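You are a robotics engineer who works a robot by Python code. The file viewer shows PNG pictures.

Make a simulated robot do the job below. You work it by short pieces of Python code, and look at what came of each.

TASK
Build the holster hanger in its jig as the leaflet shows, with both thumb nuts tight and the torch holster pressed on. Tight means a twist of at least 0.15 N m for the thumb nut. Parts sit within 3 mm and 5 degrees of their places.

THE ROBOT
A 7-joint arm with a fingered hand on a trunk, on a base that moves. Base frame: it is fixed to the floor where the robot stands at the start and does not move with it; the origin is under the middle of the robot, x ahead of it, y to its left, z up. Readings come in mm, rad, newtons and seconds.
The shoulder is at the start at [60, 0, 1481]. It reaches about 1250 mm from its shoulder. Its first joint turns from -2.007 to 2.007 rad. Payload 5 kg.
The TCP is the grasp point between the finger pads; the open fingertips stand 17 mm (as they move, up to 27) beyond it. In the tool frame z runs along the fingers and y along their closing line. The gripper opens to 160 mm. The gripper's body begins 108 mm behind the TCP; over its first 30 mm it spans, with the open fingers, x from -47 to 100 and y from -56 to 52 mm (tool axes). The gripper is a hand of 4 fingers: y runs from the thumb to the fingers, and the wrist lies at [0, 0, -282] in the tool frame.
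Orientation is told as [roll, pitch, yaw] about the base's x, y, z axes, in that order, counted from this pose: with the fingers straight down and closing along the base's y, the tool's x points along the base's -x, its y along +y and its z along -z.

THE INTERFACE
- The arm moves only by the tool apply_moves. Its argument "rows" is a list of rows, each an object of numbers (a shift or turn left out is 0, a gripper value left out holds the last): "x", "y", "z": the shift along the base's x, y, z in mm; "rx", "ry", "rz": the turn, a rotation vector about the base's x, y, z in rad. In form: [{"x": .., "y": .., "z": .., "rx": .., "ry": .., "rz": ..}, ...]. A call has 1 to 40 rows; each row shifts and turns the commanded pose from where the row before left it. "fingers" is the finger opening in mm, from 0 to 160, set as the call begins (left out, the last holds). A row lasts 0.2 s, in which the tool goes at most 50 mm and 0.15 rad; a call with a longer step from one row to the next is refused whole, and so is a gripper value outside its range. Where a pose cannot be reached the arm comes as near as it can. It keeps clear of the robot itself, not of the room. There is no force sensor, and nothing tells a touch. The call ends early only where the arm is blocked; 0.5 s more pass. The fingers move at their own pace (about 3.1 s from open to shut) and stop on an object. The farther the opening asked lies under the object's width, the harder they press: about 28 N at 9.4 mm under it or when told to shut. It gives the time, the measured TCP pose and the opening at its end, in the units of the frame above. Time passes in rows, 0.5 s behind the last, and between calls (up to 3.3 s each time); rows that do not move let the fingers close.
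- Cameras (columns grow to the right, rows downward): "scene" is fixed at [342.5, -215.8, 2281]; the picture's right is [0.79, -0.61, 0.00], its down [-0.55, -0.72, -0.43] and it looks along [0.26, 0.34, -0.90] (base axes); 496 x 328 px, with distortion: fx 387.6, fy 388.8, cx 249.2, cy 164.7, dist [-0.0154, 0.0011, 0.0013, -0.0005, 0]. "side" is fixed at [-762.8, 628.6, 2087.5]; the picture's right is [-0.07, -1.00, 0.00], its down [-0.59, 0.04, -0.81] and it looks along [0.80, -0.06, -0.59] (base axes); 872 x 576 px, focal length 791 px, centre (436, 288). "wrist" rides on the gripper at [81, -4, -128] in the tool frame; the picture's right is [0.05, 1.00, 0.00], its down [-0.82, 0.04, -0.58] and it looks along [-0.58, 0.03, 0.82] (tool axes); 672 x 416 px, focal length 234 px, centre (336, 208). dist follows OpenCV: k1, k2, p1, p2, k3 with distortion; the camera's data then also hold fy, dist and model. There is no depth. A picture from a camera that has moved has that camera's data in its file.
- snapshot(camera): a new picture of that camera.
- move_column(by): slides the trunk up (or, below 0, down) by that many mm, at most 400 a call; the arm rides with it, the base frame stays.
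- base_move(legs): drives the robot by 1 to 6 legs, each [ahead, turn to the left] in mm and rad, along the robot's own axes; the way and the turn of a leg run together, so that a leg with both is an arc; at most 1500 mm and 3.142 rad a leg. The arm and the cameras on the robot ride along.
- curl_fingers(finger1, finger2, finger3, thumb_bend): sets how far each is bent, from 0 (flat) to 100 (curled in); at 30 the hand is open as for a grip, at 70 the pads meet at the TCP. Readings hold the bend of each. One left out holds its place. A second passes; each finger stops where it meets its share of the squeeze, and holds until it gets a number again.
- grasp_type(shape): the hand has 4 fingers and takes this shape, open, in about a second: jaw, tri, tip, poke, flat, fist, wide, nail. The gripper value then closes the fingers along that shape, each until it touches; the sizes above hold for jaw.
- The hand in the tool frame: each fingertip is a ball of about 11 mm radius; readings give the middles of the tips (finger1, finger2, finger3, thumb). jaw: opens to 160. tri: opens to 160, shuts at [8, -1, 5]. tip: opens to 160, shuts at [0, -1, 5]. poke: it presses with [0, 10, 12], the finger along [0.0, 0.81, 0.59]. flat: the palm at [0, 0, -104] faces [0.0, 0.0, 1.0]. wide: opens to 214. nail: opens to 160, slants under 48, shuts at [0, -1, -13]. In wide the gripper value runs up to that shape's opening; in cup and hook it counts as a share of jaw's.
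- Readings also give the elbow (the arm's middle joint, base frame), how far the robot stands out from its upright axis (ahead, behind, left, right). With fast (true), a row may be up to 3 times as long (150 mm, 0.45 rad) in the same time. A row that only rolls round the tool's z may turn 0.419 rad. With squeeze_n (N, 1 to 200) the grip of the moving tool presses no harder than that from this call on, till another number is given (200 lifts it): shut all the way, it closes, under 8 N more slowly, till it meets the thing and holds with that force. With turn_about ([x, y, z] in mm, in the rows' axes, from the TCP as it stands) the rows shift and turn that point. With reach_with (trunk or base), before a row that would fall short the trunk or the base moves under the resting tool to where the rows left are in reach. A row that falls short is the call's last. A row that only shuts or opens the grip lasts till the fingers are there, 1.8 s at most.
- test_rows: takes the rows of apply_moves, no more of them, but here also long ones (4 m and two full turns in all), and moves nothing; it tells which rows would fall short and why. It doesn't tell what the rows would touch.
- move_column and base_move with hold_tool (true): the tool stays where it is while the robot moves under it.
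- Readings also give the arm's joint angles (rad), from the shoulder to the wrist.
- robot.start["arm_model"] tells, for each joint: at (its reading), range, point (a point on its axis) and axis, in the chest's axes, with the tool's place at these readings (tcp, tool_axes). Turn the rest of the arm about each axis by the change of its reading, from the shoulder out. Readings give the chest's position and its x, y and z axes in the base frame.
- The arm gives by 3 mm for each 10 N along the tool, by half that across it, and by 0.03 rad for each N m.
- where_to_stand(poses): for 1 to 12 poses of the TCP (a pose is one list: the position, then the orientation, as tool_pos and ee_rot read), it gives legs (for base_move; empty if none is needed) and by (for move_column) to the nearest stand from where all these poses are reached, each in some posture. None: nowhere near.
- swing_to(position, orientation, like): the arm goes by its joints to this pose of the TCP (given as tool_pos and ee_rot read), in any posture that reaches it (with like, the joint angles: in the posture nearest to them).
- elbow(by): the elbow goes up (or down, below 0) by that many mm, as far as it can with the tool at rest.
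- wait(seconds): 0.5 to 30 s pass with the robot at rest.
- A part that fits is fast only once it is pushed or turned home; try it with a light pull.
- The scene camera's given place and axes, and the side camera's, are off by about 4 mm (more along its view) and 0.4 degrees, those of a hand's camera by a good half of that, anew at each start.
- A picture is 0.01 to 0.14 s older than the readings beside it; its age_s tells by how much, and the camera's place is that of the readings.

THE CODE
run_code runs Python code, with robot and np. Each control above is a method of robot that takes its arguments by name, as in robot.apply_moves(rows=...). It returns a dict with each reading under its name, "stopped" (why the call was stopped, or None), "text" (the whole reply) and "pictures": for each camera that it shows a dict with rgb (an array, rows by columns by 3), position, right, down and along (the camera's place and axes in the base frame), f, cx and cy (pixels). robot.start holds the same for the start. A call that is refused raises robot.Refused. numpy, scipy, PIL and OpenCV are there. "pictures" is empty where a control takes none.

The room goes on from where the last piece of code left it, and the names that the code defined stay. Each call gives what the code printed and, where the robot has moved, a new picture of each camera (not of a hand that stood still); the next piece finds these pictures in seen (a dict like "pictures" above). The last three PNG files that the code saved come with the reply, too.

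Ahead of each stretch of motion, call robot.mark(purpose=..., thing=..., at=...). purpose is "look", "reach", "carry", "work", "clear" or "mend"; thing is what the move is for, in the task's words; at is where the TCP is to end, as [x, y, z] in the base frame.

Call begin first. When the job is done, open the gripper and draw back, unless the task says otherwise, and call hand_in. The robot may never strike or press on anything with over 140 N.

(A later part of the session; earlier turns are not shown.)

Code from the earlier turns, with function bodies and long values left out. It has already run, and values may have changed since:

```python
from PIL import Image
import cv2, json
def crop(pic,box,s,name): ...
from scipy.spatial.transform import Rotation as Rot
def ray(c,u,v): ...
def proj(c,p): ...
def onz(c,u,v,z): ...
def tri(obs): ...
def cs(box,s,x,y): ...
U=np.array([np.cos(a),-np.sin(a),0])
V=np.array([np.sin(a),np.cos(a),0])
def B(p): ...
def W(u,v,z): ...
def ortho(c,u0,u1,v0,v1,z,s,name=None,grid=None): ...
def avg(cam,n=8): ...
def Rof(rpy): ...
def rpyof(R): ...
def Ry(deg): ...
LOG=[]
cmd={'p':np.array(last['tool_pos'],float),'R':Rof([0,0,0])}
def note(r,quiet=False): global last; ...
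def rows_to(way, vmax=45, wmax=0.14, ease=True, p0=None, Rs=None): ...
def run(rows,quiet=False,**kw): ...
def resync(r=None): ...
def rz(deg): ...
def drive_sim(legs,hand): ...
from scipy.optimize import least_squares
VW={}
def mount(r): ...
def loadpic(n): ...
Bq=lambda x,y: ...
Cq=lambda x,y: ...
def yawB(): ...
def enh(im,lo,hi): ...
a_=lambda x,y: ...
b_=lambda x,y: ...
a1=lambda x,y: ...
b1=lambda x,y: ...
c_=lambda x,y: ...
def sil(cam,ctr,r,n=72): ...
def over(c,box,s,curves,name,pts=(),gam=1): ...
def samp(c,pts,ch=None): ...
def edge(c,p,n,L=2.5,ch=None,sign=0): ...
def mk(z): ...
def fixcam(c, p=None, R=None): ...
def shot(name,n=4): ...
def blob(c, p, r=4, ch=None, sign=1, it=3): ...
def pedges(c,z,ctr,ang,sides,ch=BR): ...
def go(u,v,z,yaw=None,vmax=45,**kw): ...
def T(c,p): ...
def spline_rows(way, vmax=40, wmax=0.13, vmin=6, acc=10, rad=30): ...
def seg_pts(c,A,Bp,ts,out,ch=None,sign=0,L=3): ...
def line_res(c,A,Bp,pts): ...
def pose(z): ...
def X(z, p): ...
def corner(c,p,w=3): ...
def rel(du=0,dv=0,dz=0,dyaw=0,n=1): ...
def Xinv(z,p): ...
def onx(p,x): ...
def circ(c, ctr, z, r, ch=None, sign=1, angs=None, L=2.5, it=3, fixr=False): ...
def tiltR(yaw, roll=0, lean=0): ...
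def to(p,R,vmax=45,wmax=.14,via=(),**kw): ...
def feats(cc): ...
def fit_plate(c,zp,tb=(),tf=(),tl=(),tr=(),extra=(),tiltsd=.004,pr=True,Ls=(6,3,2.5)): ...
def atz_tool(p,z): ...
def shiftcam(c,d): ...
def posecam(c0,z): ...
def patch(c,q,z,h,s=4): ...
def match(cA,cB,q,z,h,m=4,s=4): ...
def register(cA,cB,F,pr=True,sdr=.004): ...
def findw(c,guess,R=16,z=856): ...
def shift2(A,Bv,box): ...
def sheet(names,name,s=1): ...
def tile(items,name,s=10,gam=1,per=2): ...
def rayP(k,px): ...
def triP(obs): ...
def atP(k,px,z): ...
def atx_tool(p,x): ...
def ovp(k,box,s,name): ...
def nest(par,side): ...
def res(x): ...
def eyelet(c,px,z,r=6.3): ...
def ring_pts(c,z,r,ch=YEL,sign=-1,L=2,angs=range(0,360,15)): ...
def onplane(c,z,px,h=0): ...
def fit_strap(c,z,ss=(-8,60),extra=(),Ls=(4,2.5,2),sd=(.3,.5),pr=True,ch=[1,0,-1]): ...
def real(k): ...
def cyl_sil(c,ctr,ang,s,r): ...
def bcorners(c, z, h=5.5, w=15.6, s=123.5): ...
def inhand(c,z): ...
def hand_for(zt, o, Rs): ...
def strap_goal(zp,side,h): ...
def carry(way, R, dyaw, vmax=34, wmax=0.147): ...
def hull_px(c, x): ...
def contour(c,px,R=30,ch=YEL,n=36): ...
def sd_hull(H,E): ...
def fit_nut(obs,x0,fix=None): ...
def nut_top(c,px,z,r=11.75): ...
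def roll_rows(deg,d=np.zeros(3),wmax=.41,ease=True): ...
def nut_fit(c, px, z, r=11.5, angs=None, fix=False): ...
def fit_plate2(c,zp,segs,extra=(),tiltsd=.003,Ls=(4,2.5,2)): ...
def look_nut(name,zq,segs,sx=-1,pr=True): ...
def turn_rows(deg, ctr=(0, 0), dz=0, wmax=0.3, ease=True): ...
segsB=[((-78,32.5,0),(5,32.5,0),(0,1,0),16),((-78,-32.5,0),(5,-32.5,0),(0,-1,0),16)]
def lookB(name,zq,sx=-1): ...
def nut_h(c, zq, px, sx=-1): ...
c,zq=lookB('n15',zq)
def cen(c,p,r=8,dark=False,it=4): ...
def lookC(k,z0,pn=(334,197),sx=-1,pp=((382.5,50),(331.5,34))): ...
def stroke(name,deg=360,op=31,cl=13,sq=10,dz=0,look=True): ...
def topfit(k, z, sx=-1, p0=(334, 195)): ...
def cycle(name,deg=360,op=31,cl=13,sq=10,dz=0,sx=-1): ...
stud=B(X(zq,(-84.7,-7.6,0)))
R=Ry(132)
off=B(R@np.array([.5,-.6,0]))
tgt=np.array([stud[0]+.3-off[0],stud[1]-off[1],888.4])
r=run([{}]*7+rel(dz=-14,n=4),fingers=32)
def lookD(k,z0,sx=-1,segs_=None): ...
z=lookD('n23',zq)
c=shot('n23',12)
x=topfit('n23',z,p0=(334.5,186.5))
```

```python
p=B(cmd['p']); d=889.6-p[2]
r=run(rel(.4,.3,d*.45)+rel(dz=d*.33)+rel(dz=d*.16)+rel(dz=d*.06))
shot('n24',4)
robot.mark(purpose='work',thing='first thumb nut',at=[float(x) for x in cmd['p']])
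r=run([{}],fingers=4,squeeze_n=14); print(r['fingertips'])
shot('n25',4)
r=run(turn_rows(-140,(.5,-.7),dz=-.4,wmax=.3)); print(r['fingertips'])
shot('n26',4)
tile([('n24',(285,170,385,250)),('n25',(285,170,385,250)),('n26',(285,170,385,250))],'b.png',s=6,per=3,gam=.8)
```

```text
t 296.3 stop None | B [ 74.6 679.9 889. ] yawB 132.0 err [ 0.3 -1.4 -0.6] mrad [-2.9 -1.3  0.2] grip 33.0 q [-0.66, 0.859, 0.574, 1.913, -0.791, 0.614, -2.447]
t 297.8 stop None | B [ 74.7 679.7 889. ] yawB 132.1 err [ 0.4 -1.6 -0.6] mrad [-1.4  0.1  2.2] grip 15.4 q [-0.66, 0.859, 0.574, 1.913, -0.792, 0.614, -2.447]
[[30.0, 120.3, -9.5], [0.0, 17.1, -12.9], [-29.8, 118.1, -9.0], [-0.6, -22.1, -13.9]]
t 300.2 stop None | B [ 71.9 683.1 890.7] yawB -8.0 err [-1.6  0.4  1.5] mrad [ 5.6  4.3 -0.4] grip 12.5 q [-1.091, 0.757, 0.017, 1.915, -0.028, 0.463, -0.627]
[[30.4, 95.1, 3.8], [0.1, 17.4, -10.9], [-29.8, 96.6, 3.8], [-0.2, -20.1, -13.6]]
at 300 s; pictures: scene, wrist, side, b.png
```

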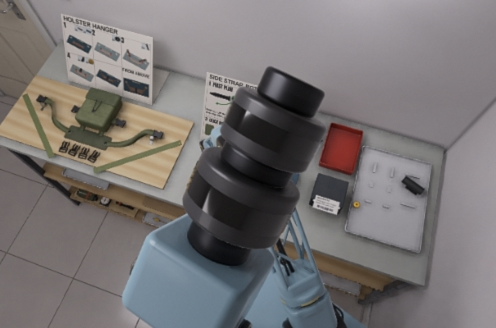

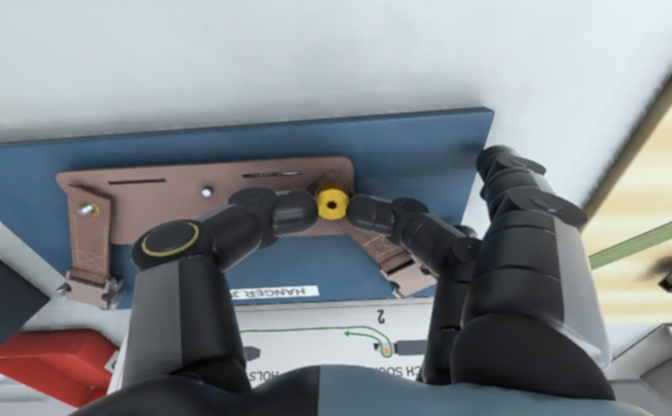

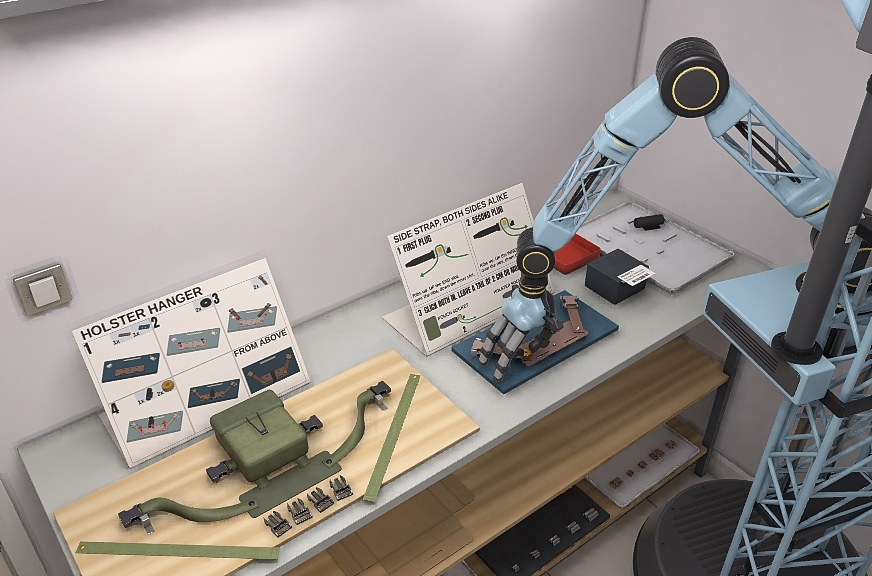

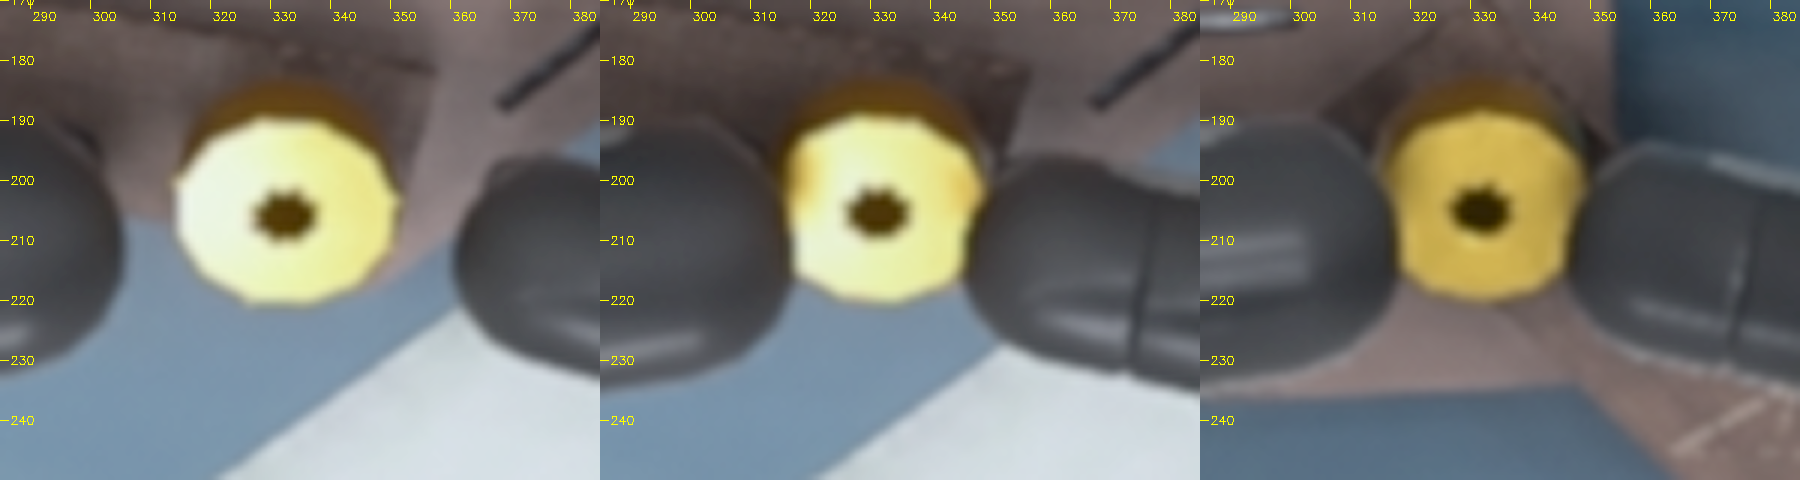

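```python
def phase(k,p0=(332,205),zt=896.3,half=55,full=False):
    c=fixcam(VW[k]); px=cen(c,p0,8,True); ctr=B(onz(c,*px,zt)); d=ctr[:2]-B(c['position'])[:2]; a0=np.arctan2(d[1],d[0])
    an=np.radians(np.arange(0,360,3)) if full else np.radians(np.r_[np.arange(-half+12,half-11,2.5),180+np.arange(-half,half+1,2.5)]); pts=[]
    for t in an+a0:
        p=proj(c,W(ctr[0]+11.4*np.cos(t),ctr[1]+11.4*np.sin(t),zt))[0]; n=p-px
        e=edge(c,p,n,L=2.5,ch=(.6,.6,-.2),sign=-1)[0]; pts.append(B0(onz(c,*e,zt))[:2])
    pts=np.array(pts)
    def res(x):
        d=pts-x[:2]; a=np.arctan2(d[:,1],d[:,0]); r=np.hypot(*d.T); ph=(a-x[3]+np.pi/12)%(np.pi/6)-np.pi/12
        return np.r_[r*np.cos(ph)-x[2]]
    fs=sorted([least_squares(res,[ctr[0],ctr[1],11.2,p],loss='soft_l1',f_scale=.1) for p in np.radians([0,5,10,15,20,25])],key=lambda f:f.cost)
    x=fs[0].x; yw=np.degrees(a0)
    print(k,'ctr',x[:2].round(1),'r %.2f phase bench %.1f, to hand %.1f, cost %.2f (worst %.2f)'%(x[2],np.degrees(x[3])%30,(np.degrees(x[3])-yw)%30,fs[0].cost,fs[-1].cost)); return x
def B0(p): p=np.array(p,float); return np.array([p@U,p@V,p[2]])
print(B0(cmd['p']),B(cmd['p']))
phase('n22a',(333,194),full=True); phase('n23',(334.5,187),full=True); phase('n24',full=True)
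for k in('n24','n25','n26'): phase(k)
```

```text
[ 73.6 682.7 889.2] [ 73.6 682.7 889.2]
n22a ctr [ 73.9 681.2] r 11.34 phase bench 10.2, to hand 28.5, cost 0.39 (worst 1.64)
n23 ctr [ 75.3 681.3] r 11.29 phase bench 10.7, to hand 26.2, cost 0.52 (worst 0.52)
n24 ctr [ 74.7 682.4] r 11.23 phase bench 11.0, to hand 27.4, cost 0.51 (worst 0.51)
n24 ctr [ 74.7 682.3] r 11.30 phase bench 11.5, to hand 27.9, cost 0.15 (worst 0.15)
n25 ctr [ 74.4 683.1] r 11.29 phase bench 9.2, to hand 26.2, cost 0.29 (worst 0.29)
n26 ctr [ 74.1 680.7] r 11.21 phase bench 10.7, to hand 17.3, cost 0.36 (worst 0.36)
at 300 s; pictures: none, as the robot has not moved
```

```python
c=shot('n26',12)
tile([('n26',(50,170,130,240)),('n26',(290,150,370,220))],'a.png',s=11,per=2,gam=.8)
Image.fromarray(c['rgb'].astype(np.uint8)).resize((1344,832),Image.BICUBIC).save('b.png')
for k in ['t4','t5','t6','n5','n6','n7','n8','n9','n10']:
    v=VW[k]; print(k,B(v['cp']).round(1),np.degrees(Rot.from_matrix(v['cR']@Ry(0).T).as_rotvec()).round(1))
```

```text
t4 [260.4 705.4 890.1] [ -0.2   0.3 -35.3]
t5 [260.4 705.4 881.4] [ -0.2   0.3 -35.3]
t6 [265.4 705.4 934.4] [ -0.2   0.3 -35.3]
n5 [632.8 812.2 862.3] [  -0.   -0. -180.]
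n6 [632.8 812.4 891. ] [  -0.   -0. -180.]
n7 [ 74.  679.5 911. ] [   0.    0. -100.]
n8 [ 75.8 681.1 899. ] [   0.    0. -100.]
n9 [ 75.8 681.1 895. ] [   0.    0. -100.]
n10 [ 74.7 679.5 895. ] [   0.    0. -160.]
at 300 s; pictures: a.png, b.png
```

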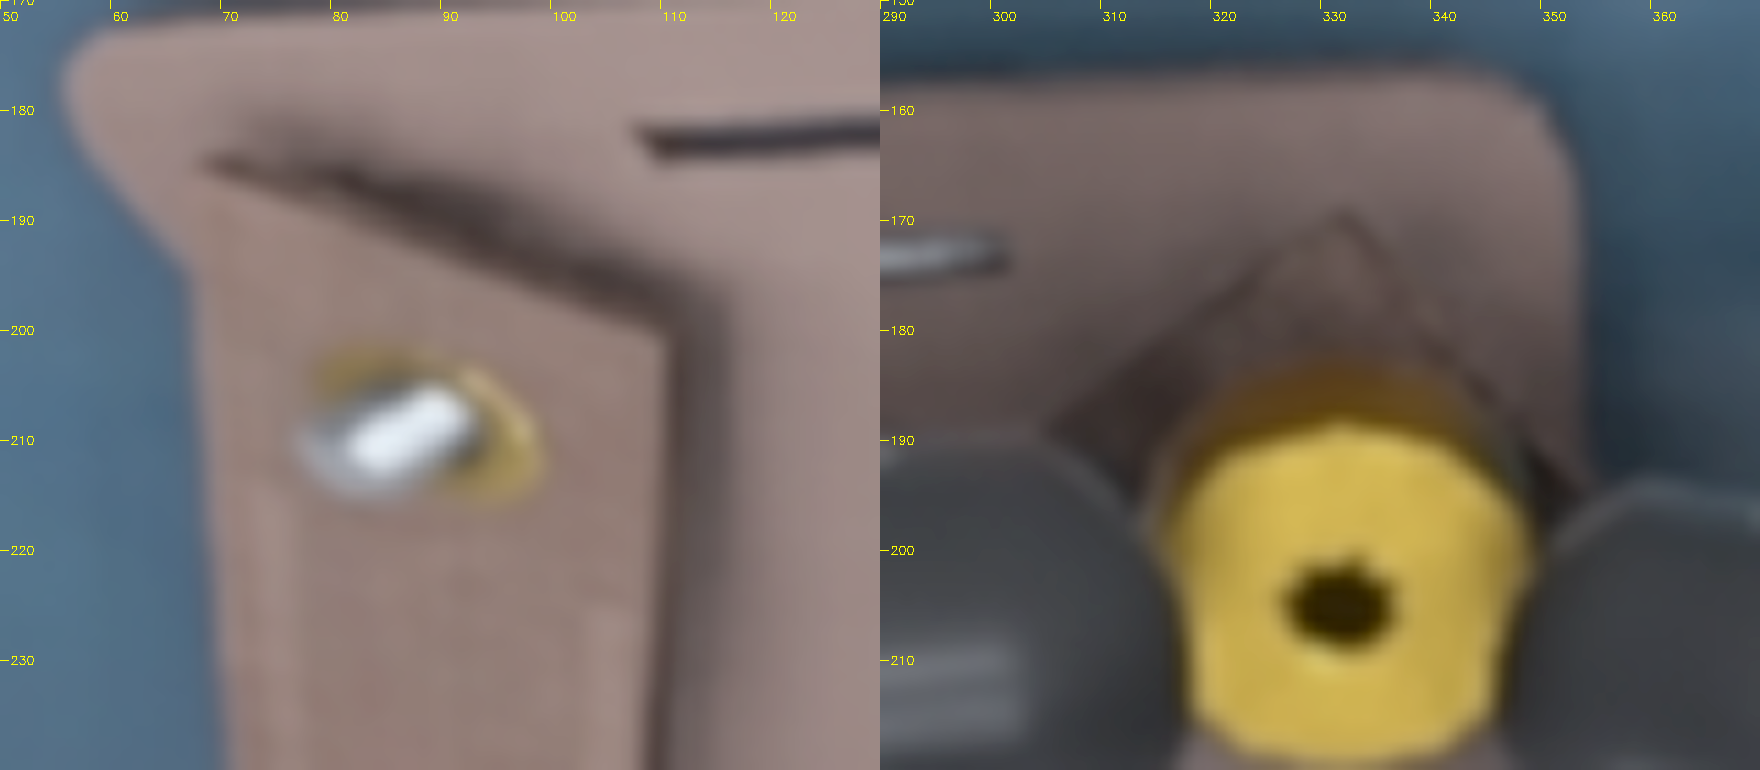

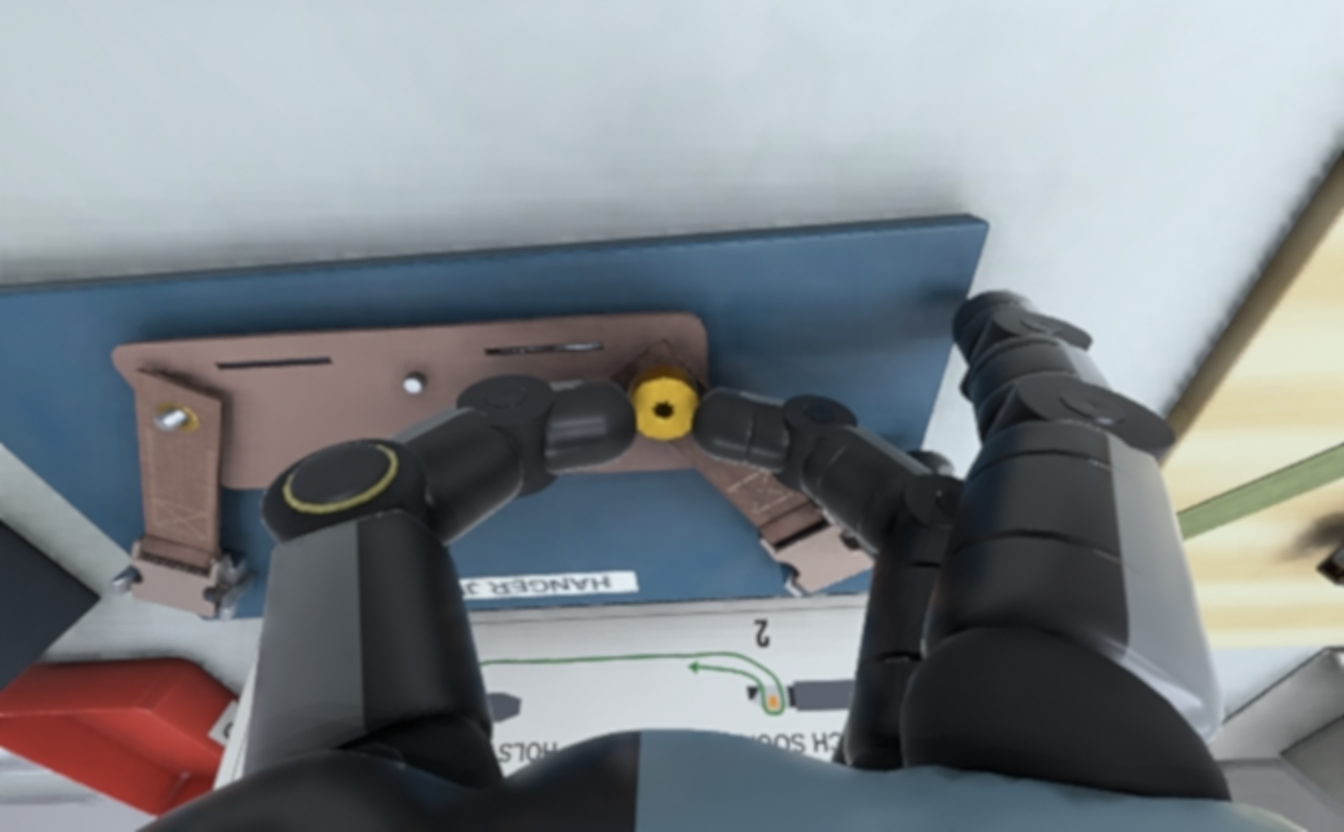

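```python
def delta(ka,kb,mask,zpl_=868,show=None):
    # small rigid move of the hand between two pictures, from background features
    a=fixcam(VW[ka]); b=VW[kb]
    ga=a['rgb'].astype(np.float32).mean(2); gb=b['rgb'].astype(np.float32).mean(2); gb=gb*(ga[mask>0].mean()/gb[mask>0].mean())
    ga=np.clip(ga,0,255).astype(np.uint8); gb=np.clip(gb,0,255).astype(np.uint8)
    p=cv2.goodFeaturesToTrack(ga,150,.02,6,mask=mask,blockSize=5)
    q,st,er=cv2.calcOpticalFlowPyrLK(ga,gb,p,None,winSize=(13,13),maxLevel=1,criteria=(3,60,.001))
    p=p[st[:,0]>0,0]; q=q[st[:,0]>0,0]; P=np.array([onz(a,*x,zpl_) for x in p]); ok=np.linalg.norm(P-a['P'],axis=1)<450; p,q,P=p[ok],q[ok],P[ok]
    def res(x):
        c=fixcam(VW[ka],a['P']+x[:3],Rot.from_rotvec(x[3:]/1000).as_matrix()@a['Rm']); return (proj(c,P)-q).ravel()/.1
    f=least_squares(res,np.zeros(6),loss='cauchy'); C=np.linalg.inv(f.jac.T@f.jac)
    print(ka,'->',kb,len(p),'pts: shift',B(f.x[:3]).round(2),'turn mrad',B(f.x[3:]).round(2),'sd z %.2f'%C[5,5]**.5,'med res px %.2f'%(np.median(abs(f.fun))*.1)); return f.x
m0=np.zeros((416,672),np.uint8); m0[80:180,5:470]=1; m0[150:400,5:120]=1; m0[260:360,235:410]=1; m0[60:138,470:667]=1; m0[140:400,615:667]=1; m0[150:260,280:380]=0
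r=run([{}],fingers=31); print(r['fingertips']); shot('n27',12)
delta('n26','n27',m0); phase('n27',full=True)
r=run(turn_rows(48,(.5,-.7),wmax=.3)); shot('n28',6); phase('n28',full=True)
```

```text
t 301.9 stop None | B [ 74.3 683.  887.6] yawB -8.0 err [ 0.7  0.3 -1.6] mrad [4.4 2.4 0.6] grip 31.1 q [-1.089, 0.759, 0.017, 1.916, -0.028, 0.461, -0.628]
[[30.1, 125.1, -15.1], [0.5, 26.3, -12.5], [-29.8, 123.8, -13.8], [0.2, -29.0, -13.7]]
n26 -> n27 75 pts: shift [ 0.4 -0.9 -0.2] turn mrad [-5.2 -0.8 -1.6] sd z 0.38 med res px 0.35
n27 ctr [ 72.9 681.4] r 11.35 phase bench 12.1, to hand 17.8, cost 0.48 (worst 0.48)
t 303.2 stop None | B [ 73.2 682.1 890.3] yawB 40.0 err [-0.1  0.1  1.1] mrad [6.4 0.2 0.9] grip 31.0 q [-0.941, 0.771, 0.208, 1.915, -0.318, 0.482, -1.22]
n28 ctr [ 74.6 681.1] r 11.35 phase bench 11.7, to hand 0.4, cost 0.43 (worst 0.43)
at 303 s; pictures: scene, wrist, side
```

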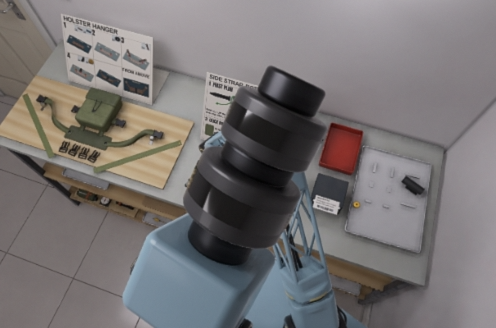

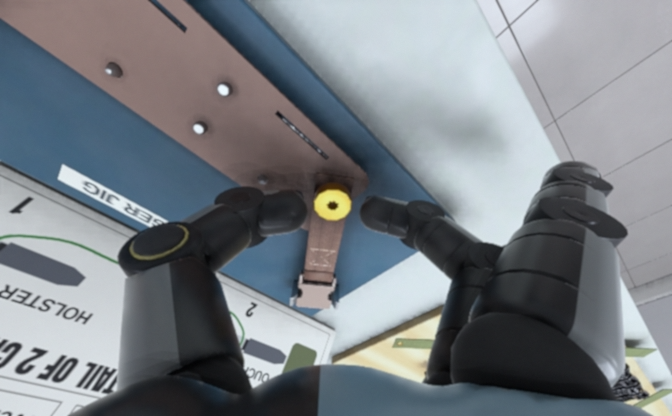

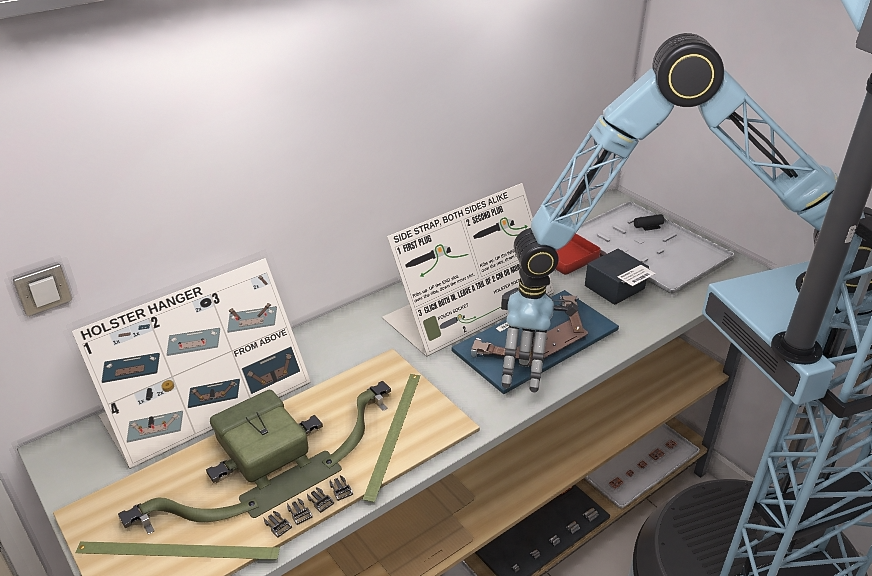

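```python
r=run([{}],fingers=0,squeeze_n=200); print(r['fingertips'])
r=run([{}]+turn_rows(-42,(.5,-.7),wmax=.1,ease=False)); print(r['fingertips'])
shot('n29',12); phase('n29')
tile([('n28',(285,170,385,250)),('n29',(285,170,385,250))],'b.png',s=8,per=2,gam=.8)
```

```text
t 304.7 stop None | B [ 72.6 682.  890.7] yawB 39.8 err [-0.7 -0.1  1.5] mrad [ 3.1  2.6 -3.1] grip 14.3 q [-0.942, 0.771, 0.206, 1.913, -0.316, 0.483, -1.216]
[[29.6, 120.0, -11.0], [0.3, 16.6, -12.1], [-29.7, 118.6, -10.4], [0.1, -21.6, -13.0]]
t 307.0 stop None | B [ 73.2 681.7 890.3] yawB -1.9 err [-0.4 -0.9  1.1] mrad [-1.9  3.1  1.9] grip 13.6 q [-1.059, 0.761, 0.054, 1.911, -0.073, 0.469, -0.696]
[[30.3, 111.0, -2.6], [0.3, 16.6, -12.1], [-30.6, 106.7, -1.3], [0.0, -21.5, -13.9]]
n29 ctr [ 74.4 681.3] r 11.31 phase bench 9.3, to hand 10.0, cost 0.65 (worst 0.65)
at 307 s; pictures: scene, wrist, side, b.png
```

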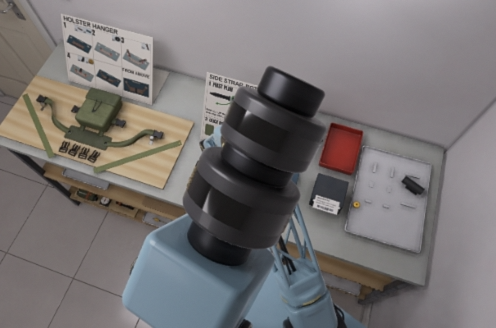

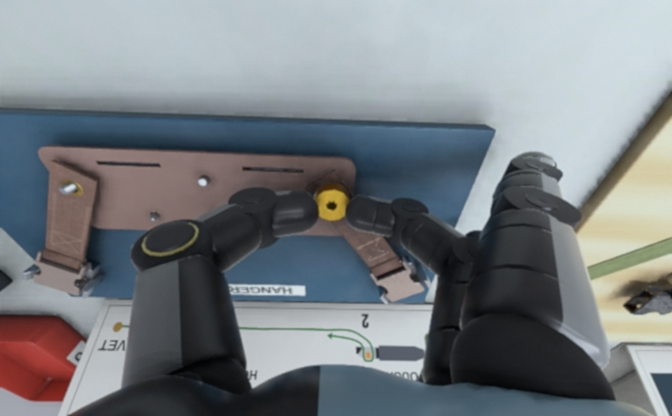

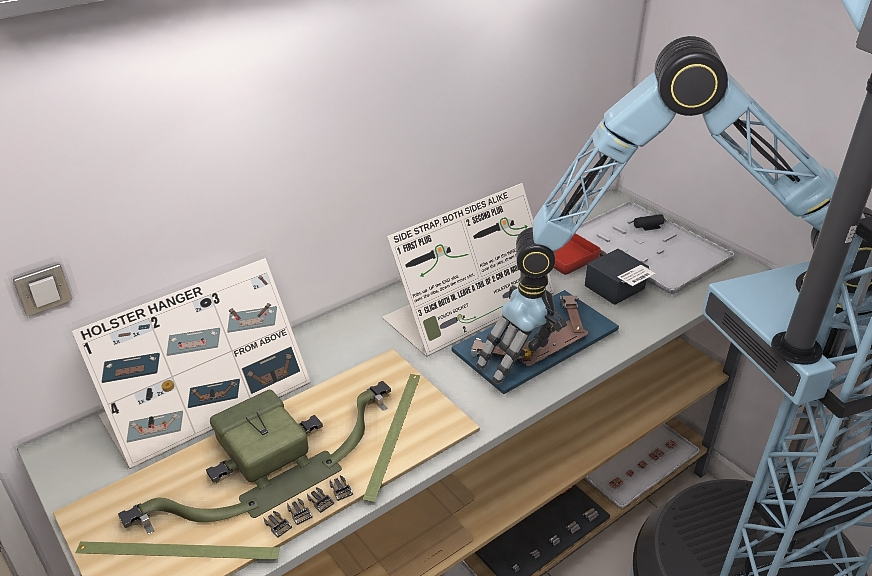

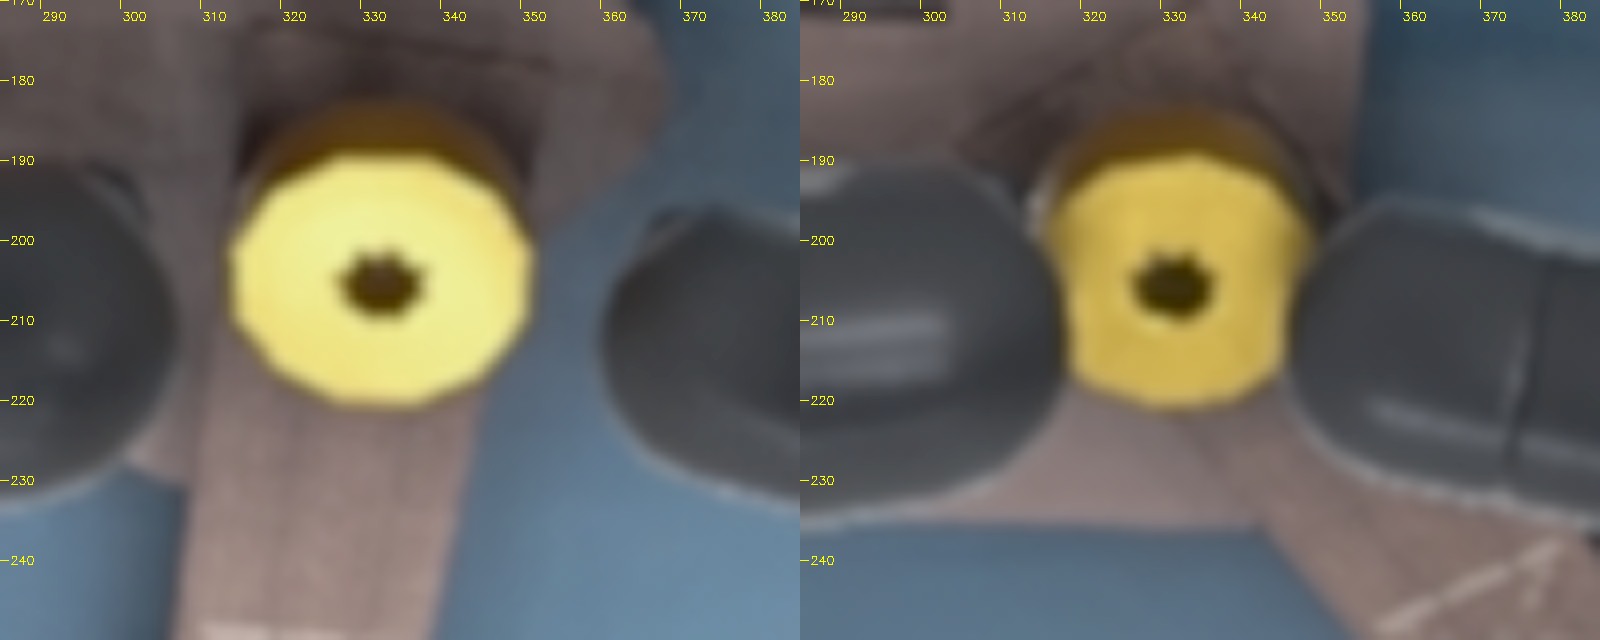

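```python
def flow(ka,kb,mask=None,n=250,q=.01):
    a=VW[ka]; b=VW[kb]
    ga=a['rgb'].astype(np.float32).mean(2); gb=b['rgb'].astype(np.float32).mean(2)
    def nm(g): 
        h=cv2.GaussianBlur(g,(0,0),.7)/(cv2.GaussianBlur(g,(0,0),6)+10); return np.clip(h*200-60,0,255).astype(np.uint8)
    ga,gb=nm(ga),nm(gb)
    p=cv2.goodFeaturesToTrack(ga,n,q,7,mask=mask,blockSize=7)
    q_,st,er=cv2.calcOpticalFlowPyrLK(ga,gb,p,None,winSize=(15,15),maxLevel=1,criteria=(3,80,.0005))
    return p[st[:,0]>0,0],q_[st[:,0]>0,0]
def showflow(k,p,d,name,g=30):
    im=cv2.resize(VW[k]['rgb'].astype(np.uint8),None,fx=2,fy=2)
    for a,b in zip(p,d): cv2.circle(im,tuple((a*2).astype(int)),2,(255,0,0),-1); cv2.line(im,tuple((a*2).astype(int)),tuple((a*2+b*g).astype(int)),(0,255,0),1)
    Image.fromarray(im).save(name)
p,q=flow('n26','n27',m0); showflow('n26',p,q-p,'a.png')
for L in LOG[-8:]: print(L['clock'],L['grip_width'],L['bend'])
```

```text
295.3 33.0 [2.0, 67.0, 2.0, 52.0]
296.3 33.0 [2.0, 67.0, 2.0, 52.0]
297.8 15.4 [5.0, 72.0, 7.0, 56.0]
300.2 12.5 [26.0, 72.0, 26.0, 56.0]
301.9 31.1 [1.0, 67.0, 2.0, 52.0]
303.2 31.0 [1.0, 67.0, 1.0, 53.0]
304.7 14.3 [6.0, 72.0, 6.0, 56.0]
307.0 13.6 [12.0, 72.0, 17.0, 56.0]
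at 307 s; pictures: a.png
```

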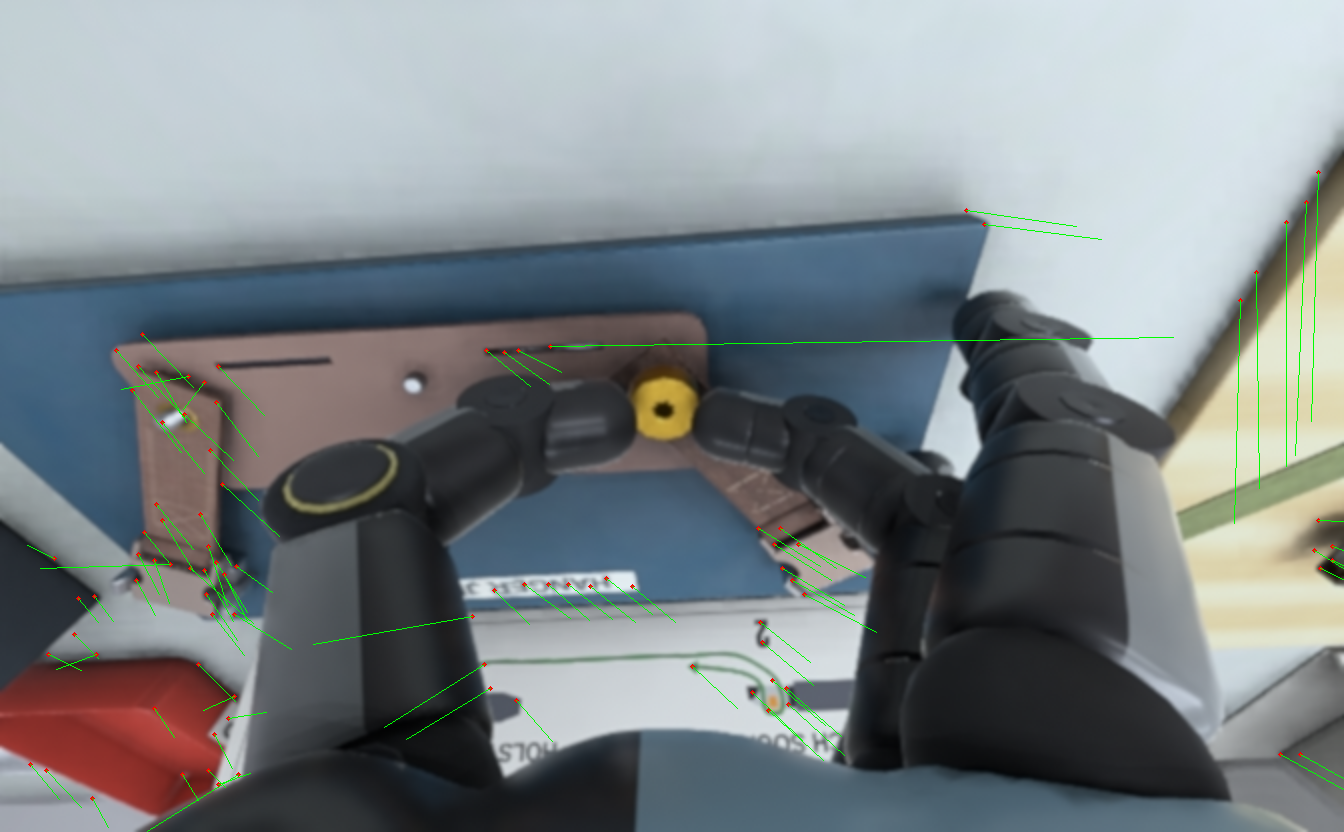

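```python
from scipy.ndimage import map_coordinates, gaussian_filter
def scene_pts(c,px):
    # rough depth model: jig base, table, leaflet
    o=np.array(c['position']); d=(px[:,0:1]-c['cx'])/c['f']*c['right']+(px[:,1:2]-c['cy'])/c['f']*c['down']+c['along']
    ob=B(o); db=np.stack([d@U,d@V,d[:,2]],1)
    def hit(z): t=(z-ob[2])/np.minimum(db[:,2],-1e-3); return t,ob+db*t[:,None]
    t1,p1=hit(867); t2,p2=hit(852); t=np.where((p1[:,0]>-10)&(p1[:,0]<335)&(p1[:,1]>622)&(p1[:,1]<832),t1,t2)
    tl=(842+.3*(ob[2]-850)-ob[1])/np.maximum(db[:,1]-.3*db[:,2],1e-3); pl=ob+db*tl[:,None]
    t=np.where((tl<t)&(tl>0)&(pl[:,0]<335)&(pl[:,0]>-40),tl,t)
    P=ob+db*t[:,None]; ok=(P[:,1]>560)&(t<600)
    return o+d*t[:,None],ok,P
HM=np.ones((416,672),np.uint8)
cv2.fillPoly(HM,[np.array([(112,416),(118,270),(128,220),(200,205),(215,175),(300,175),(320,170),(350,170),(370,185),(440,190),(470,215),(468,135),(540,135),(600,190),(620,350),(622,416),(410,416),(420,300),(425,280),(385,250),(345,245),(290,250),(232,275),(250,360),(420,355),(420,416)])],0)
def dense(ka,kb,mask=HM,show=None,noplate=True):
    a=fixcam(VW[ka])
    def nm(k):
        g=np.log(VW[k]['rgb'].astype(float).mean(2)+8); return gaussian_filter(g,.8)-gaussian_filter(g,4)
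    ga,gb=nm(ka),nm(kb); gy,gx=np.gradient(ga); m=(np.hypot(gx,gy)>.012)&(cv2.erode(mask,np.ones((9,9),np.uint8))>0); m[:8]=m[-8:]=0; m[:,:8]=m[:,-8:]=0
    ys,xs=np.nonzero(m); px=np.stack([xs,ys],1).astype(float); P,ok,Pb=scene_pts(a,px)
    if noplate:
        o=B(a['position']); Q=o+(Pb-o)*((882-o[2])/(Pb[:,2]-o[2]))[:,None]
        ok&=~((Q[:,0]>45)&(Q[:,0]<272)&(Q[:,1]>648)&(Q[:,1]<728)); 
        for sx,u0 in((-1,73.7),(1,243.2)):
            e=np.array([sx*np.sin(np.radians(35)),np.cos(np.radians(35))]); r=Q[:,:2]-[u0,681]; s=r@e; l=r@[e[1],-e[0]]; ok&=~((s>0)&(s<140)&(abs(l)<30))
    px,P=px[ok],P[ok]; va=ga[px[:,1].astype(int),px[:,0].astype(int)]
    def res(x):
        c=fixcam(VW[ka],a['P']+x[:3],Rot.from_rotvec(x[3:6]/1000).as_matrix()@a['Rm']); q=proj(c,P)
        return (map_coordinates(gb,[q[:,1],q[:,0]],order=1,mode='nearest')*(1+x[6])-va)/.01
    f=least_squares(res,np.zeros(7),loss='cauchy',diff_step=None,x_scale=[1,1,1,4,4,4,.1],jac=lambda x:np.stack([(res(x+e)-res(x-e))/(2*e.sum()) for e in np.diag([.1,.1,.1,.4,.4,.4,.01])],1))
    print(ka,'->',kb,len(px),'px: shift',B(f.x[:3]).round(2).tolist(),'turn mrad',B(f.x[3:6]).round(2).tolist(),'med res %.2f'%np.median(abs(f.fun)))
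    if show:
        im=VW[ka]['rgb'].astype(np.uint8).copy(); r=np.clip(abs(f.fun)/3,0,1); im[px[:,1].astype(int),px[:,0].astype(int)]=np.stack([255*r,255*(1-r),0*r],1); Image.fromarray(im).resize((1344,832)).save(show)
    return f.x
np.set_printoptions(precision=2,suppress=True)
dense('n26','n27',show='a.png')
shot('n29b',12); dense('n29','n29b')
r=run([{}],fingers=31); print(r['fingertips']); shot('n30',12)
dense('n29b','n30',show='b.png'); phase('n30',full=True)
```

```text
n26 -> n27 27619 px: shift [1.6, -0.12, -1.36] turn mrad [-1.25, -1.3, -0.43] med res 0.92
n29 -> n29b 27470 px: shift [0.0, 0.0, -0.0] turn mrad [-0.0, 0.0, -0.0] med res 0.07
t 308.7 stop None | B [ 74.22 682.92 889.7 ] yawB -2.2 err [0.7  0.29 0.5 ] mrad [-1.89  3.07 -4.1 ] grip 31.3 q [-1.059, 0.763, 0.052, 1.911, -0.072, 0.468, -0.693]
[[29.9, 124.3, -15.0], [-0.1, 26.6, -11.4], [-30.0, 122.9, -11.2], [0.4, -28.0, -14.0]]
n29b -> n30 27511 px: shift [0.73, 0.39, -1.15] turn mrad [-0.49, -1.01, -5.49] med res 0.88
n30 ctr [ 73.7 681.6] r 11.41 phase bench 10.5, to hand 11.0, cost 0.53 (worst 0.53)
at 309 s; pictures: scene, wrist, side, a.png, b.png
```

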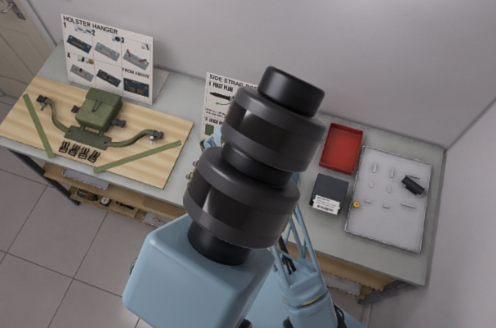

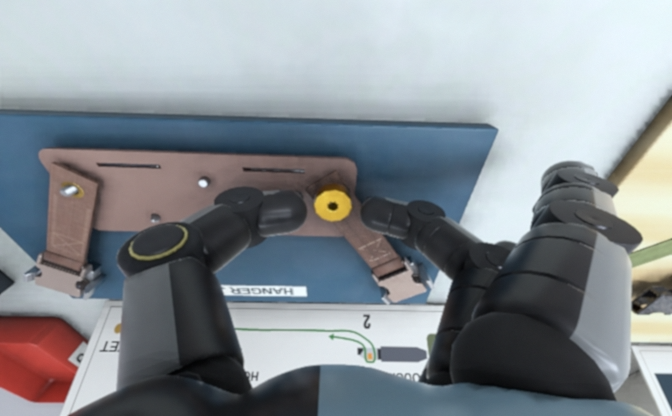

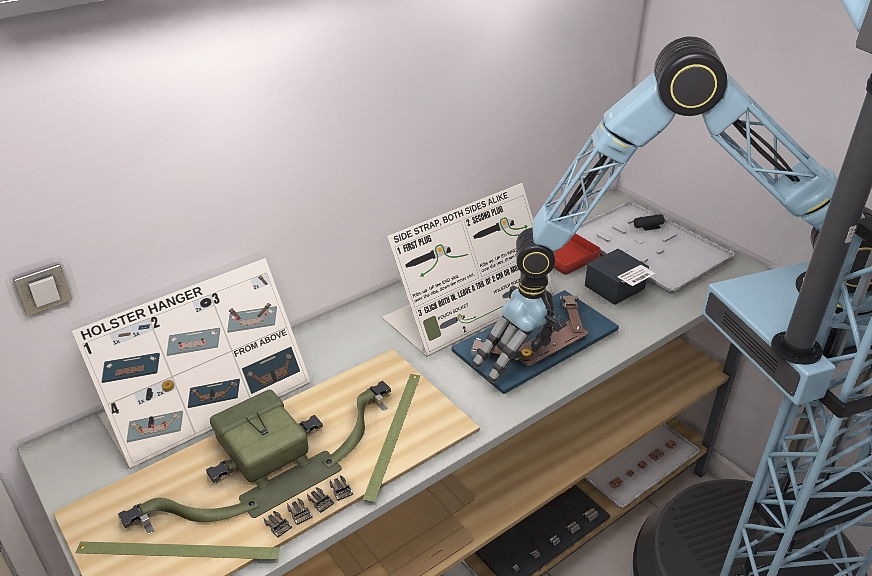

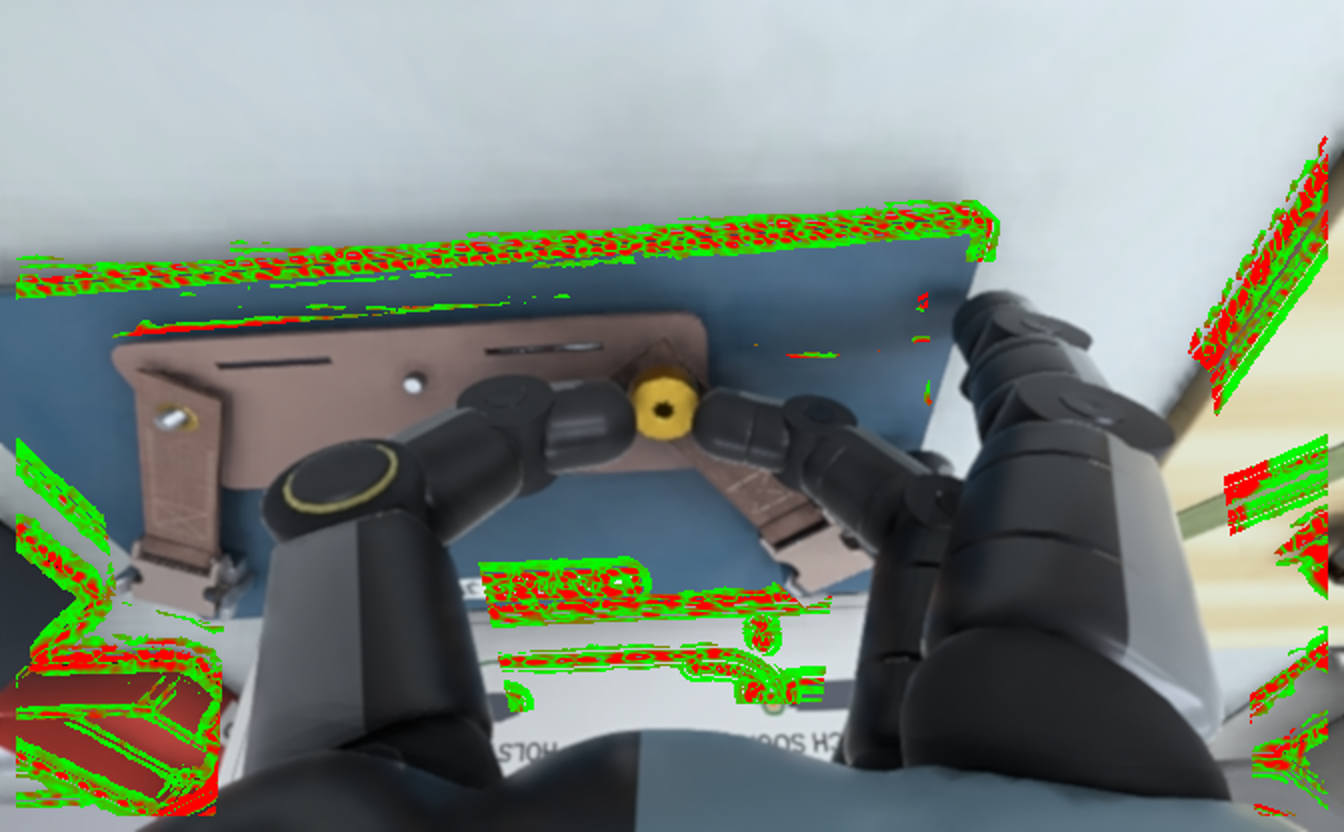

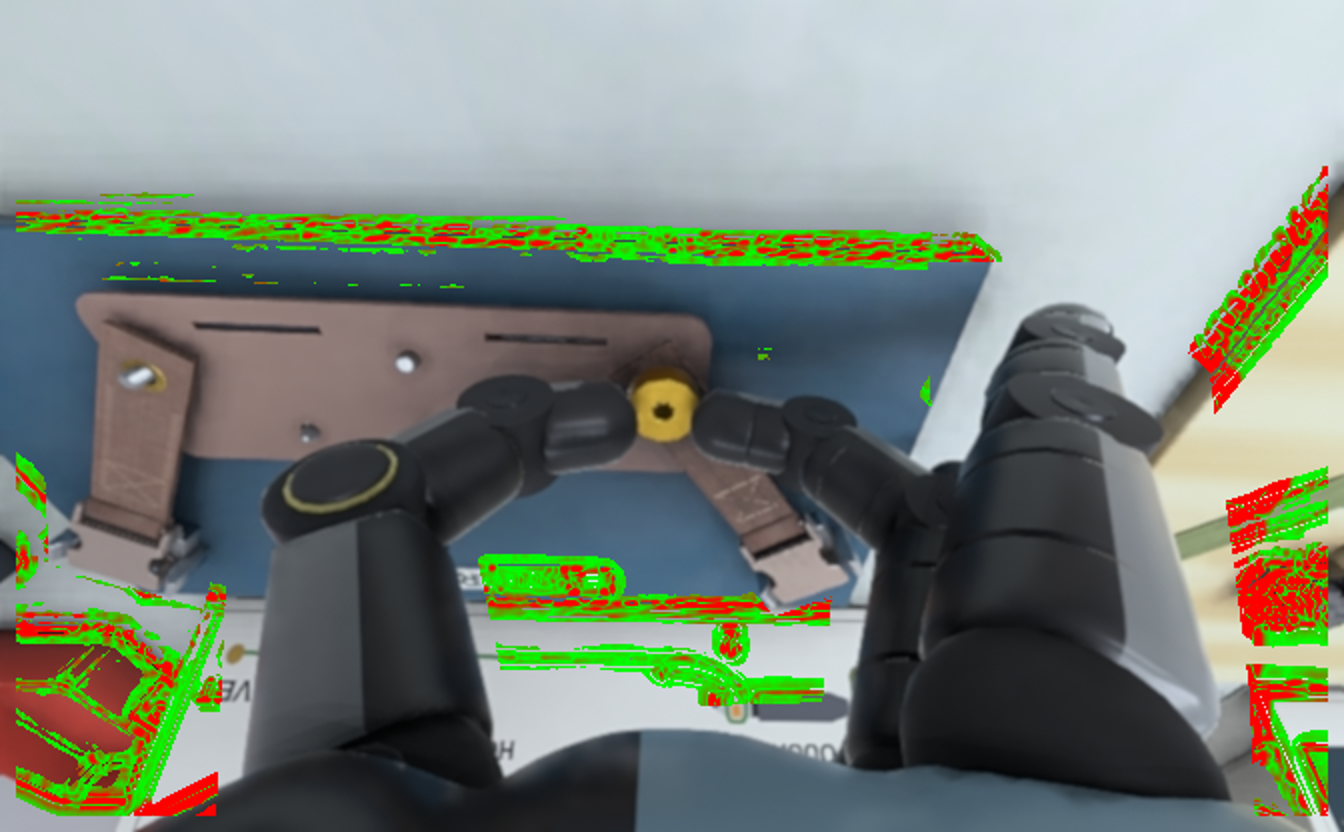

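```python
r=run(turn_rows(54,(.5,-.7),dz=-3,wmax=.3)); shot('n31',6); phase('n31',(332,208),full=True)
r=run([{}],fingers=0,squeeze_n=200); print(r['fingertips'],r['bend'])
r=run([{}]*3+turn_rows(-36,(.5,-.7),wmax=.09,ease=False)); print(r['fingertips'],r['bend'])
shot('n32',12); phase('n32',(332,208))
r=run([{}],fingers=34); shot('n33',12); phase('n33',(332,208),full=True)
dense('n32','n33',show='a.png')
tile([('n31',(285,170,385,250)),('n32',(285,170,385,250)),('n33',(285,170,385,250))],'b.png',s=6,per=3,gam=.8)
```

```text
t 310.5 stop None | B [ 73.34 683.75 886.7 ] yawB 52.0 err [-0.04  1.89  0.5 ] mrad [-3.94  3.08  0.43] grip 31.2 q [-0.897, 0.787, 0.26, 1.909, -0.384, 0.494, -1.379]
n31 ctr [ 75.  680.8] r 11.36 phase bench 10.5, to hand 16.6, cost 0.45 (worst 0.45)
t 312.0 stop None | B [ 73.2  683.37 886.9 ] yawB 51.9 err [-0.18  1.5   0.7 ] mrad [-1.92  4.04 -1.57] grip 14.6 q [-0.897, 0.787, 0.26, 1.909, -0.382, 0.494, -1.375]
[[30.5, 111.6, -5.1], [-0.2, 17.4, -12.4], [-29.8, 112.3, -3.3], [0.4, -20.6, -14.0]] [12.0, 72.0, 12.0, 56.0]
t 314.4 stop None | B [ 72.72 682.12 886.3 ] yawB 16.4 err [-0.67 -0.27  0.1 ] mrad [-0.84  2.88  7.74] grip 14.1 q [-1.005, 0.77, 0.124, 1.911, -0.183, 0.469, -0.923]
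[[30.3, 94.0, 4.1], [-0.2, 17.4, -12.4], [-30.4, 94.7, 4.2], [0.4, -20.6, -14.0]] [27.0, 72.0, 27.0, 56.0]
n32 ctr [ 74.5 680.3] r 11.35 phase bench 11.0, to hand 23.2, cost 0.36 (worst 0.36)
t 316.0 stop None | B [ 74.33 682.   885.8 ] yawB 16.0 err [ 0.94 -0.39 -0.4 ] mrad [-0.69  6.04  0.75] grip 34.3 q [-1.005, 0.771, 0.122, 1.911, -0.182, 0.468, -0.918]
n33 ctr [ 74.1 680.9] r 11.40 phase bench 13.1, to hand 25.4, cost 0.60 (worst 0.60)
n32 -> n33 26273 px: shift [0.52, 0.02, -0.81] turn mrad [-0.67, -0.05, -9.75] med res 0.82
at 316 s; pictures: scene, wrist, side, a.png, b.png
```

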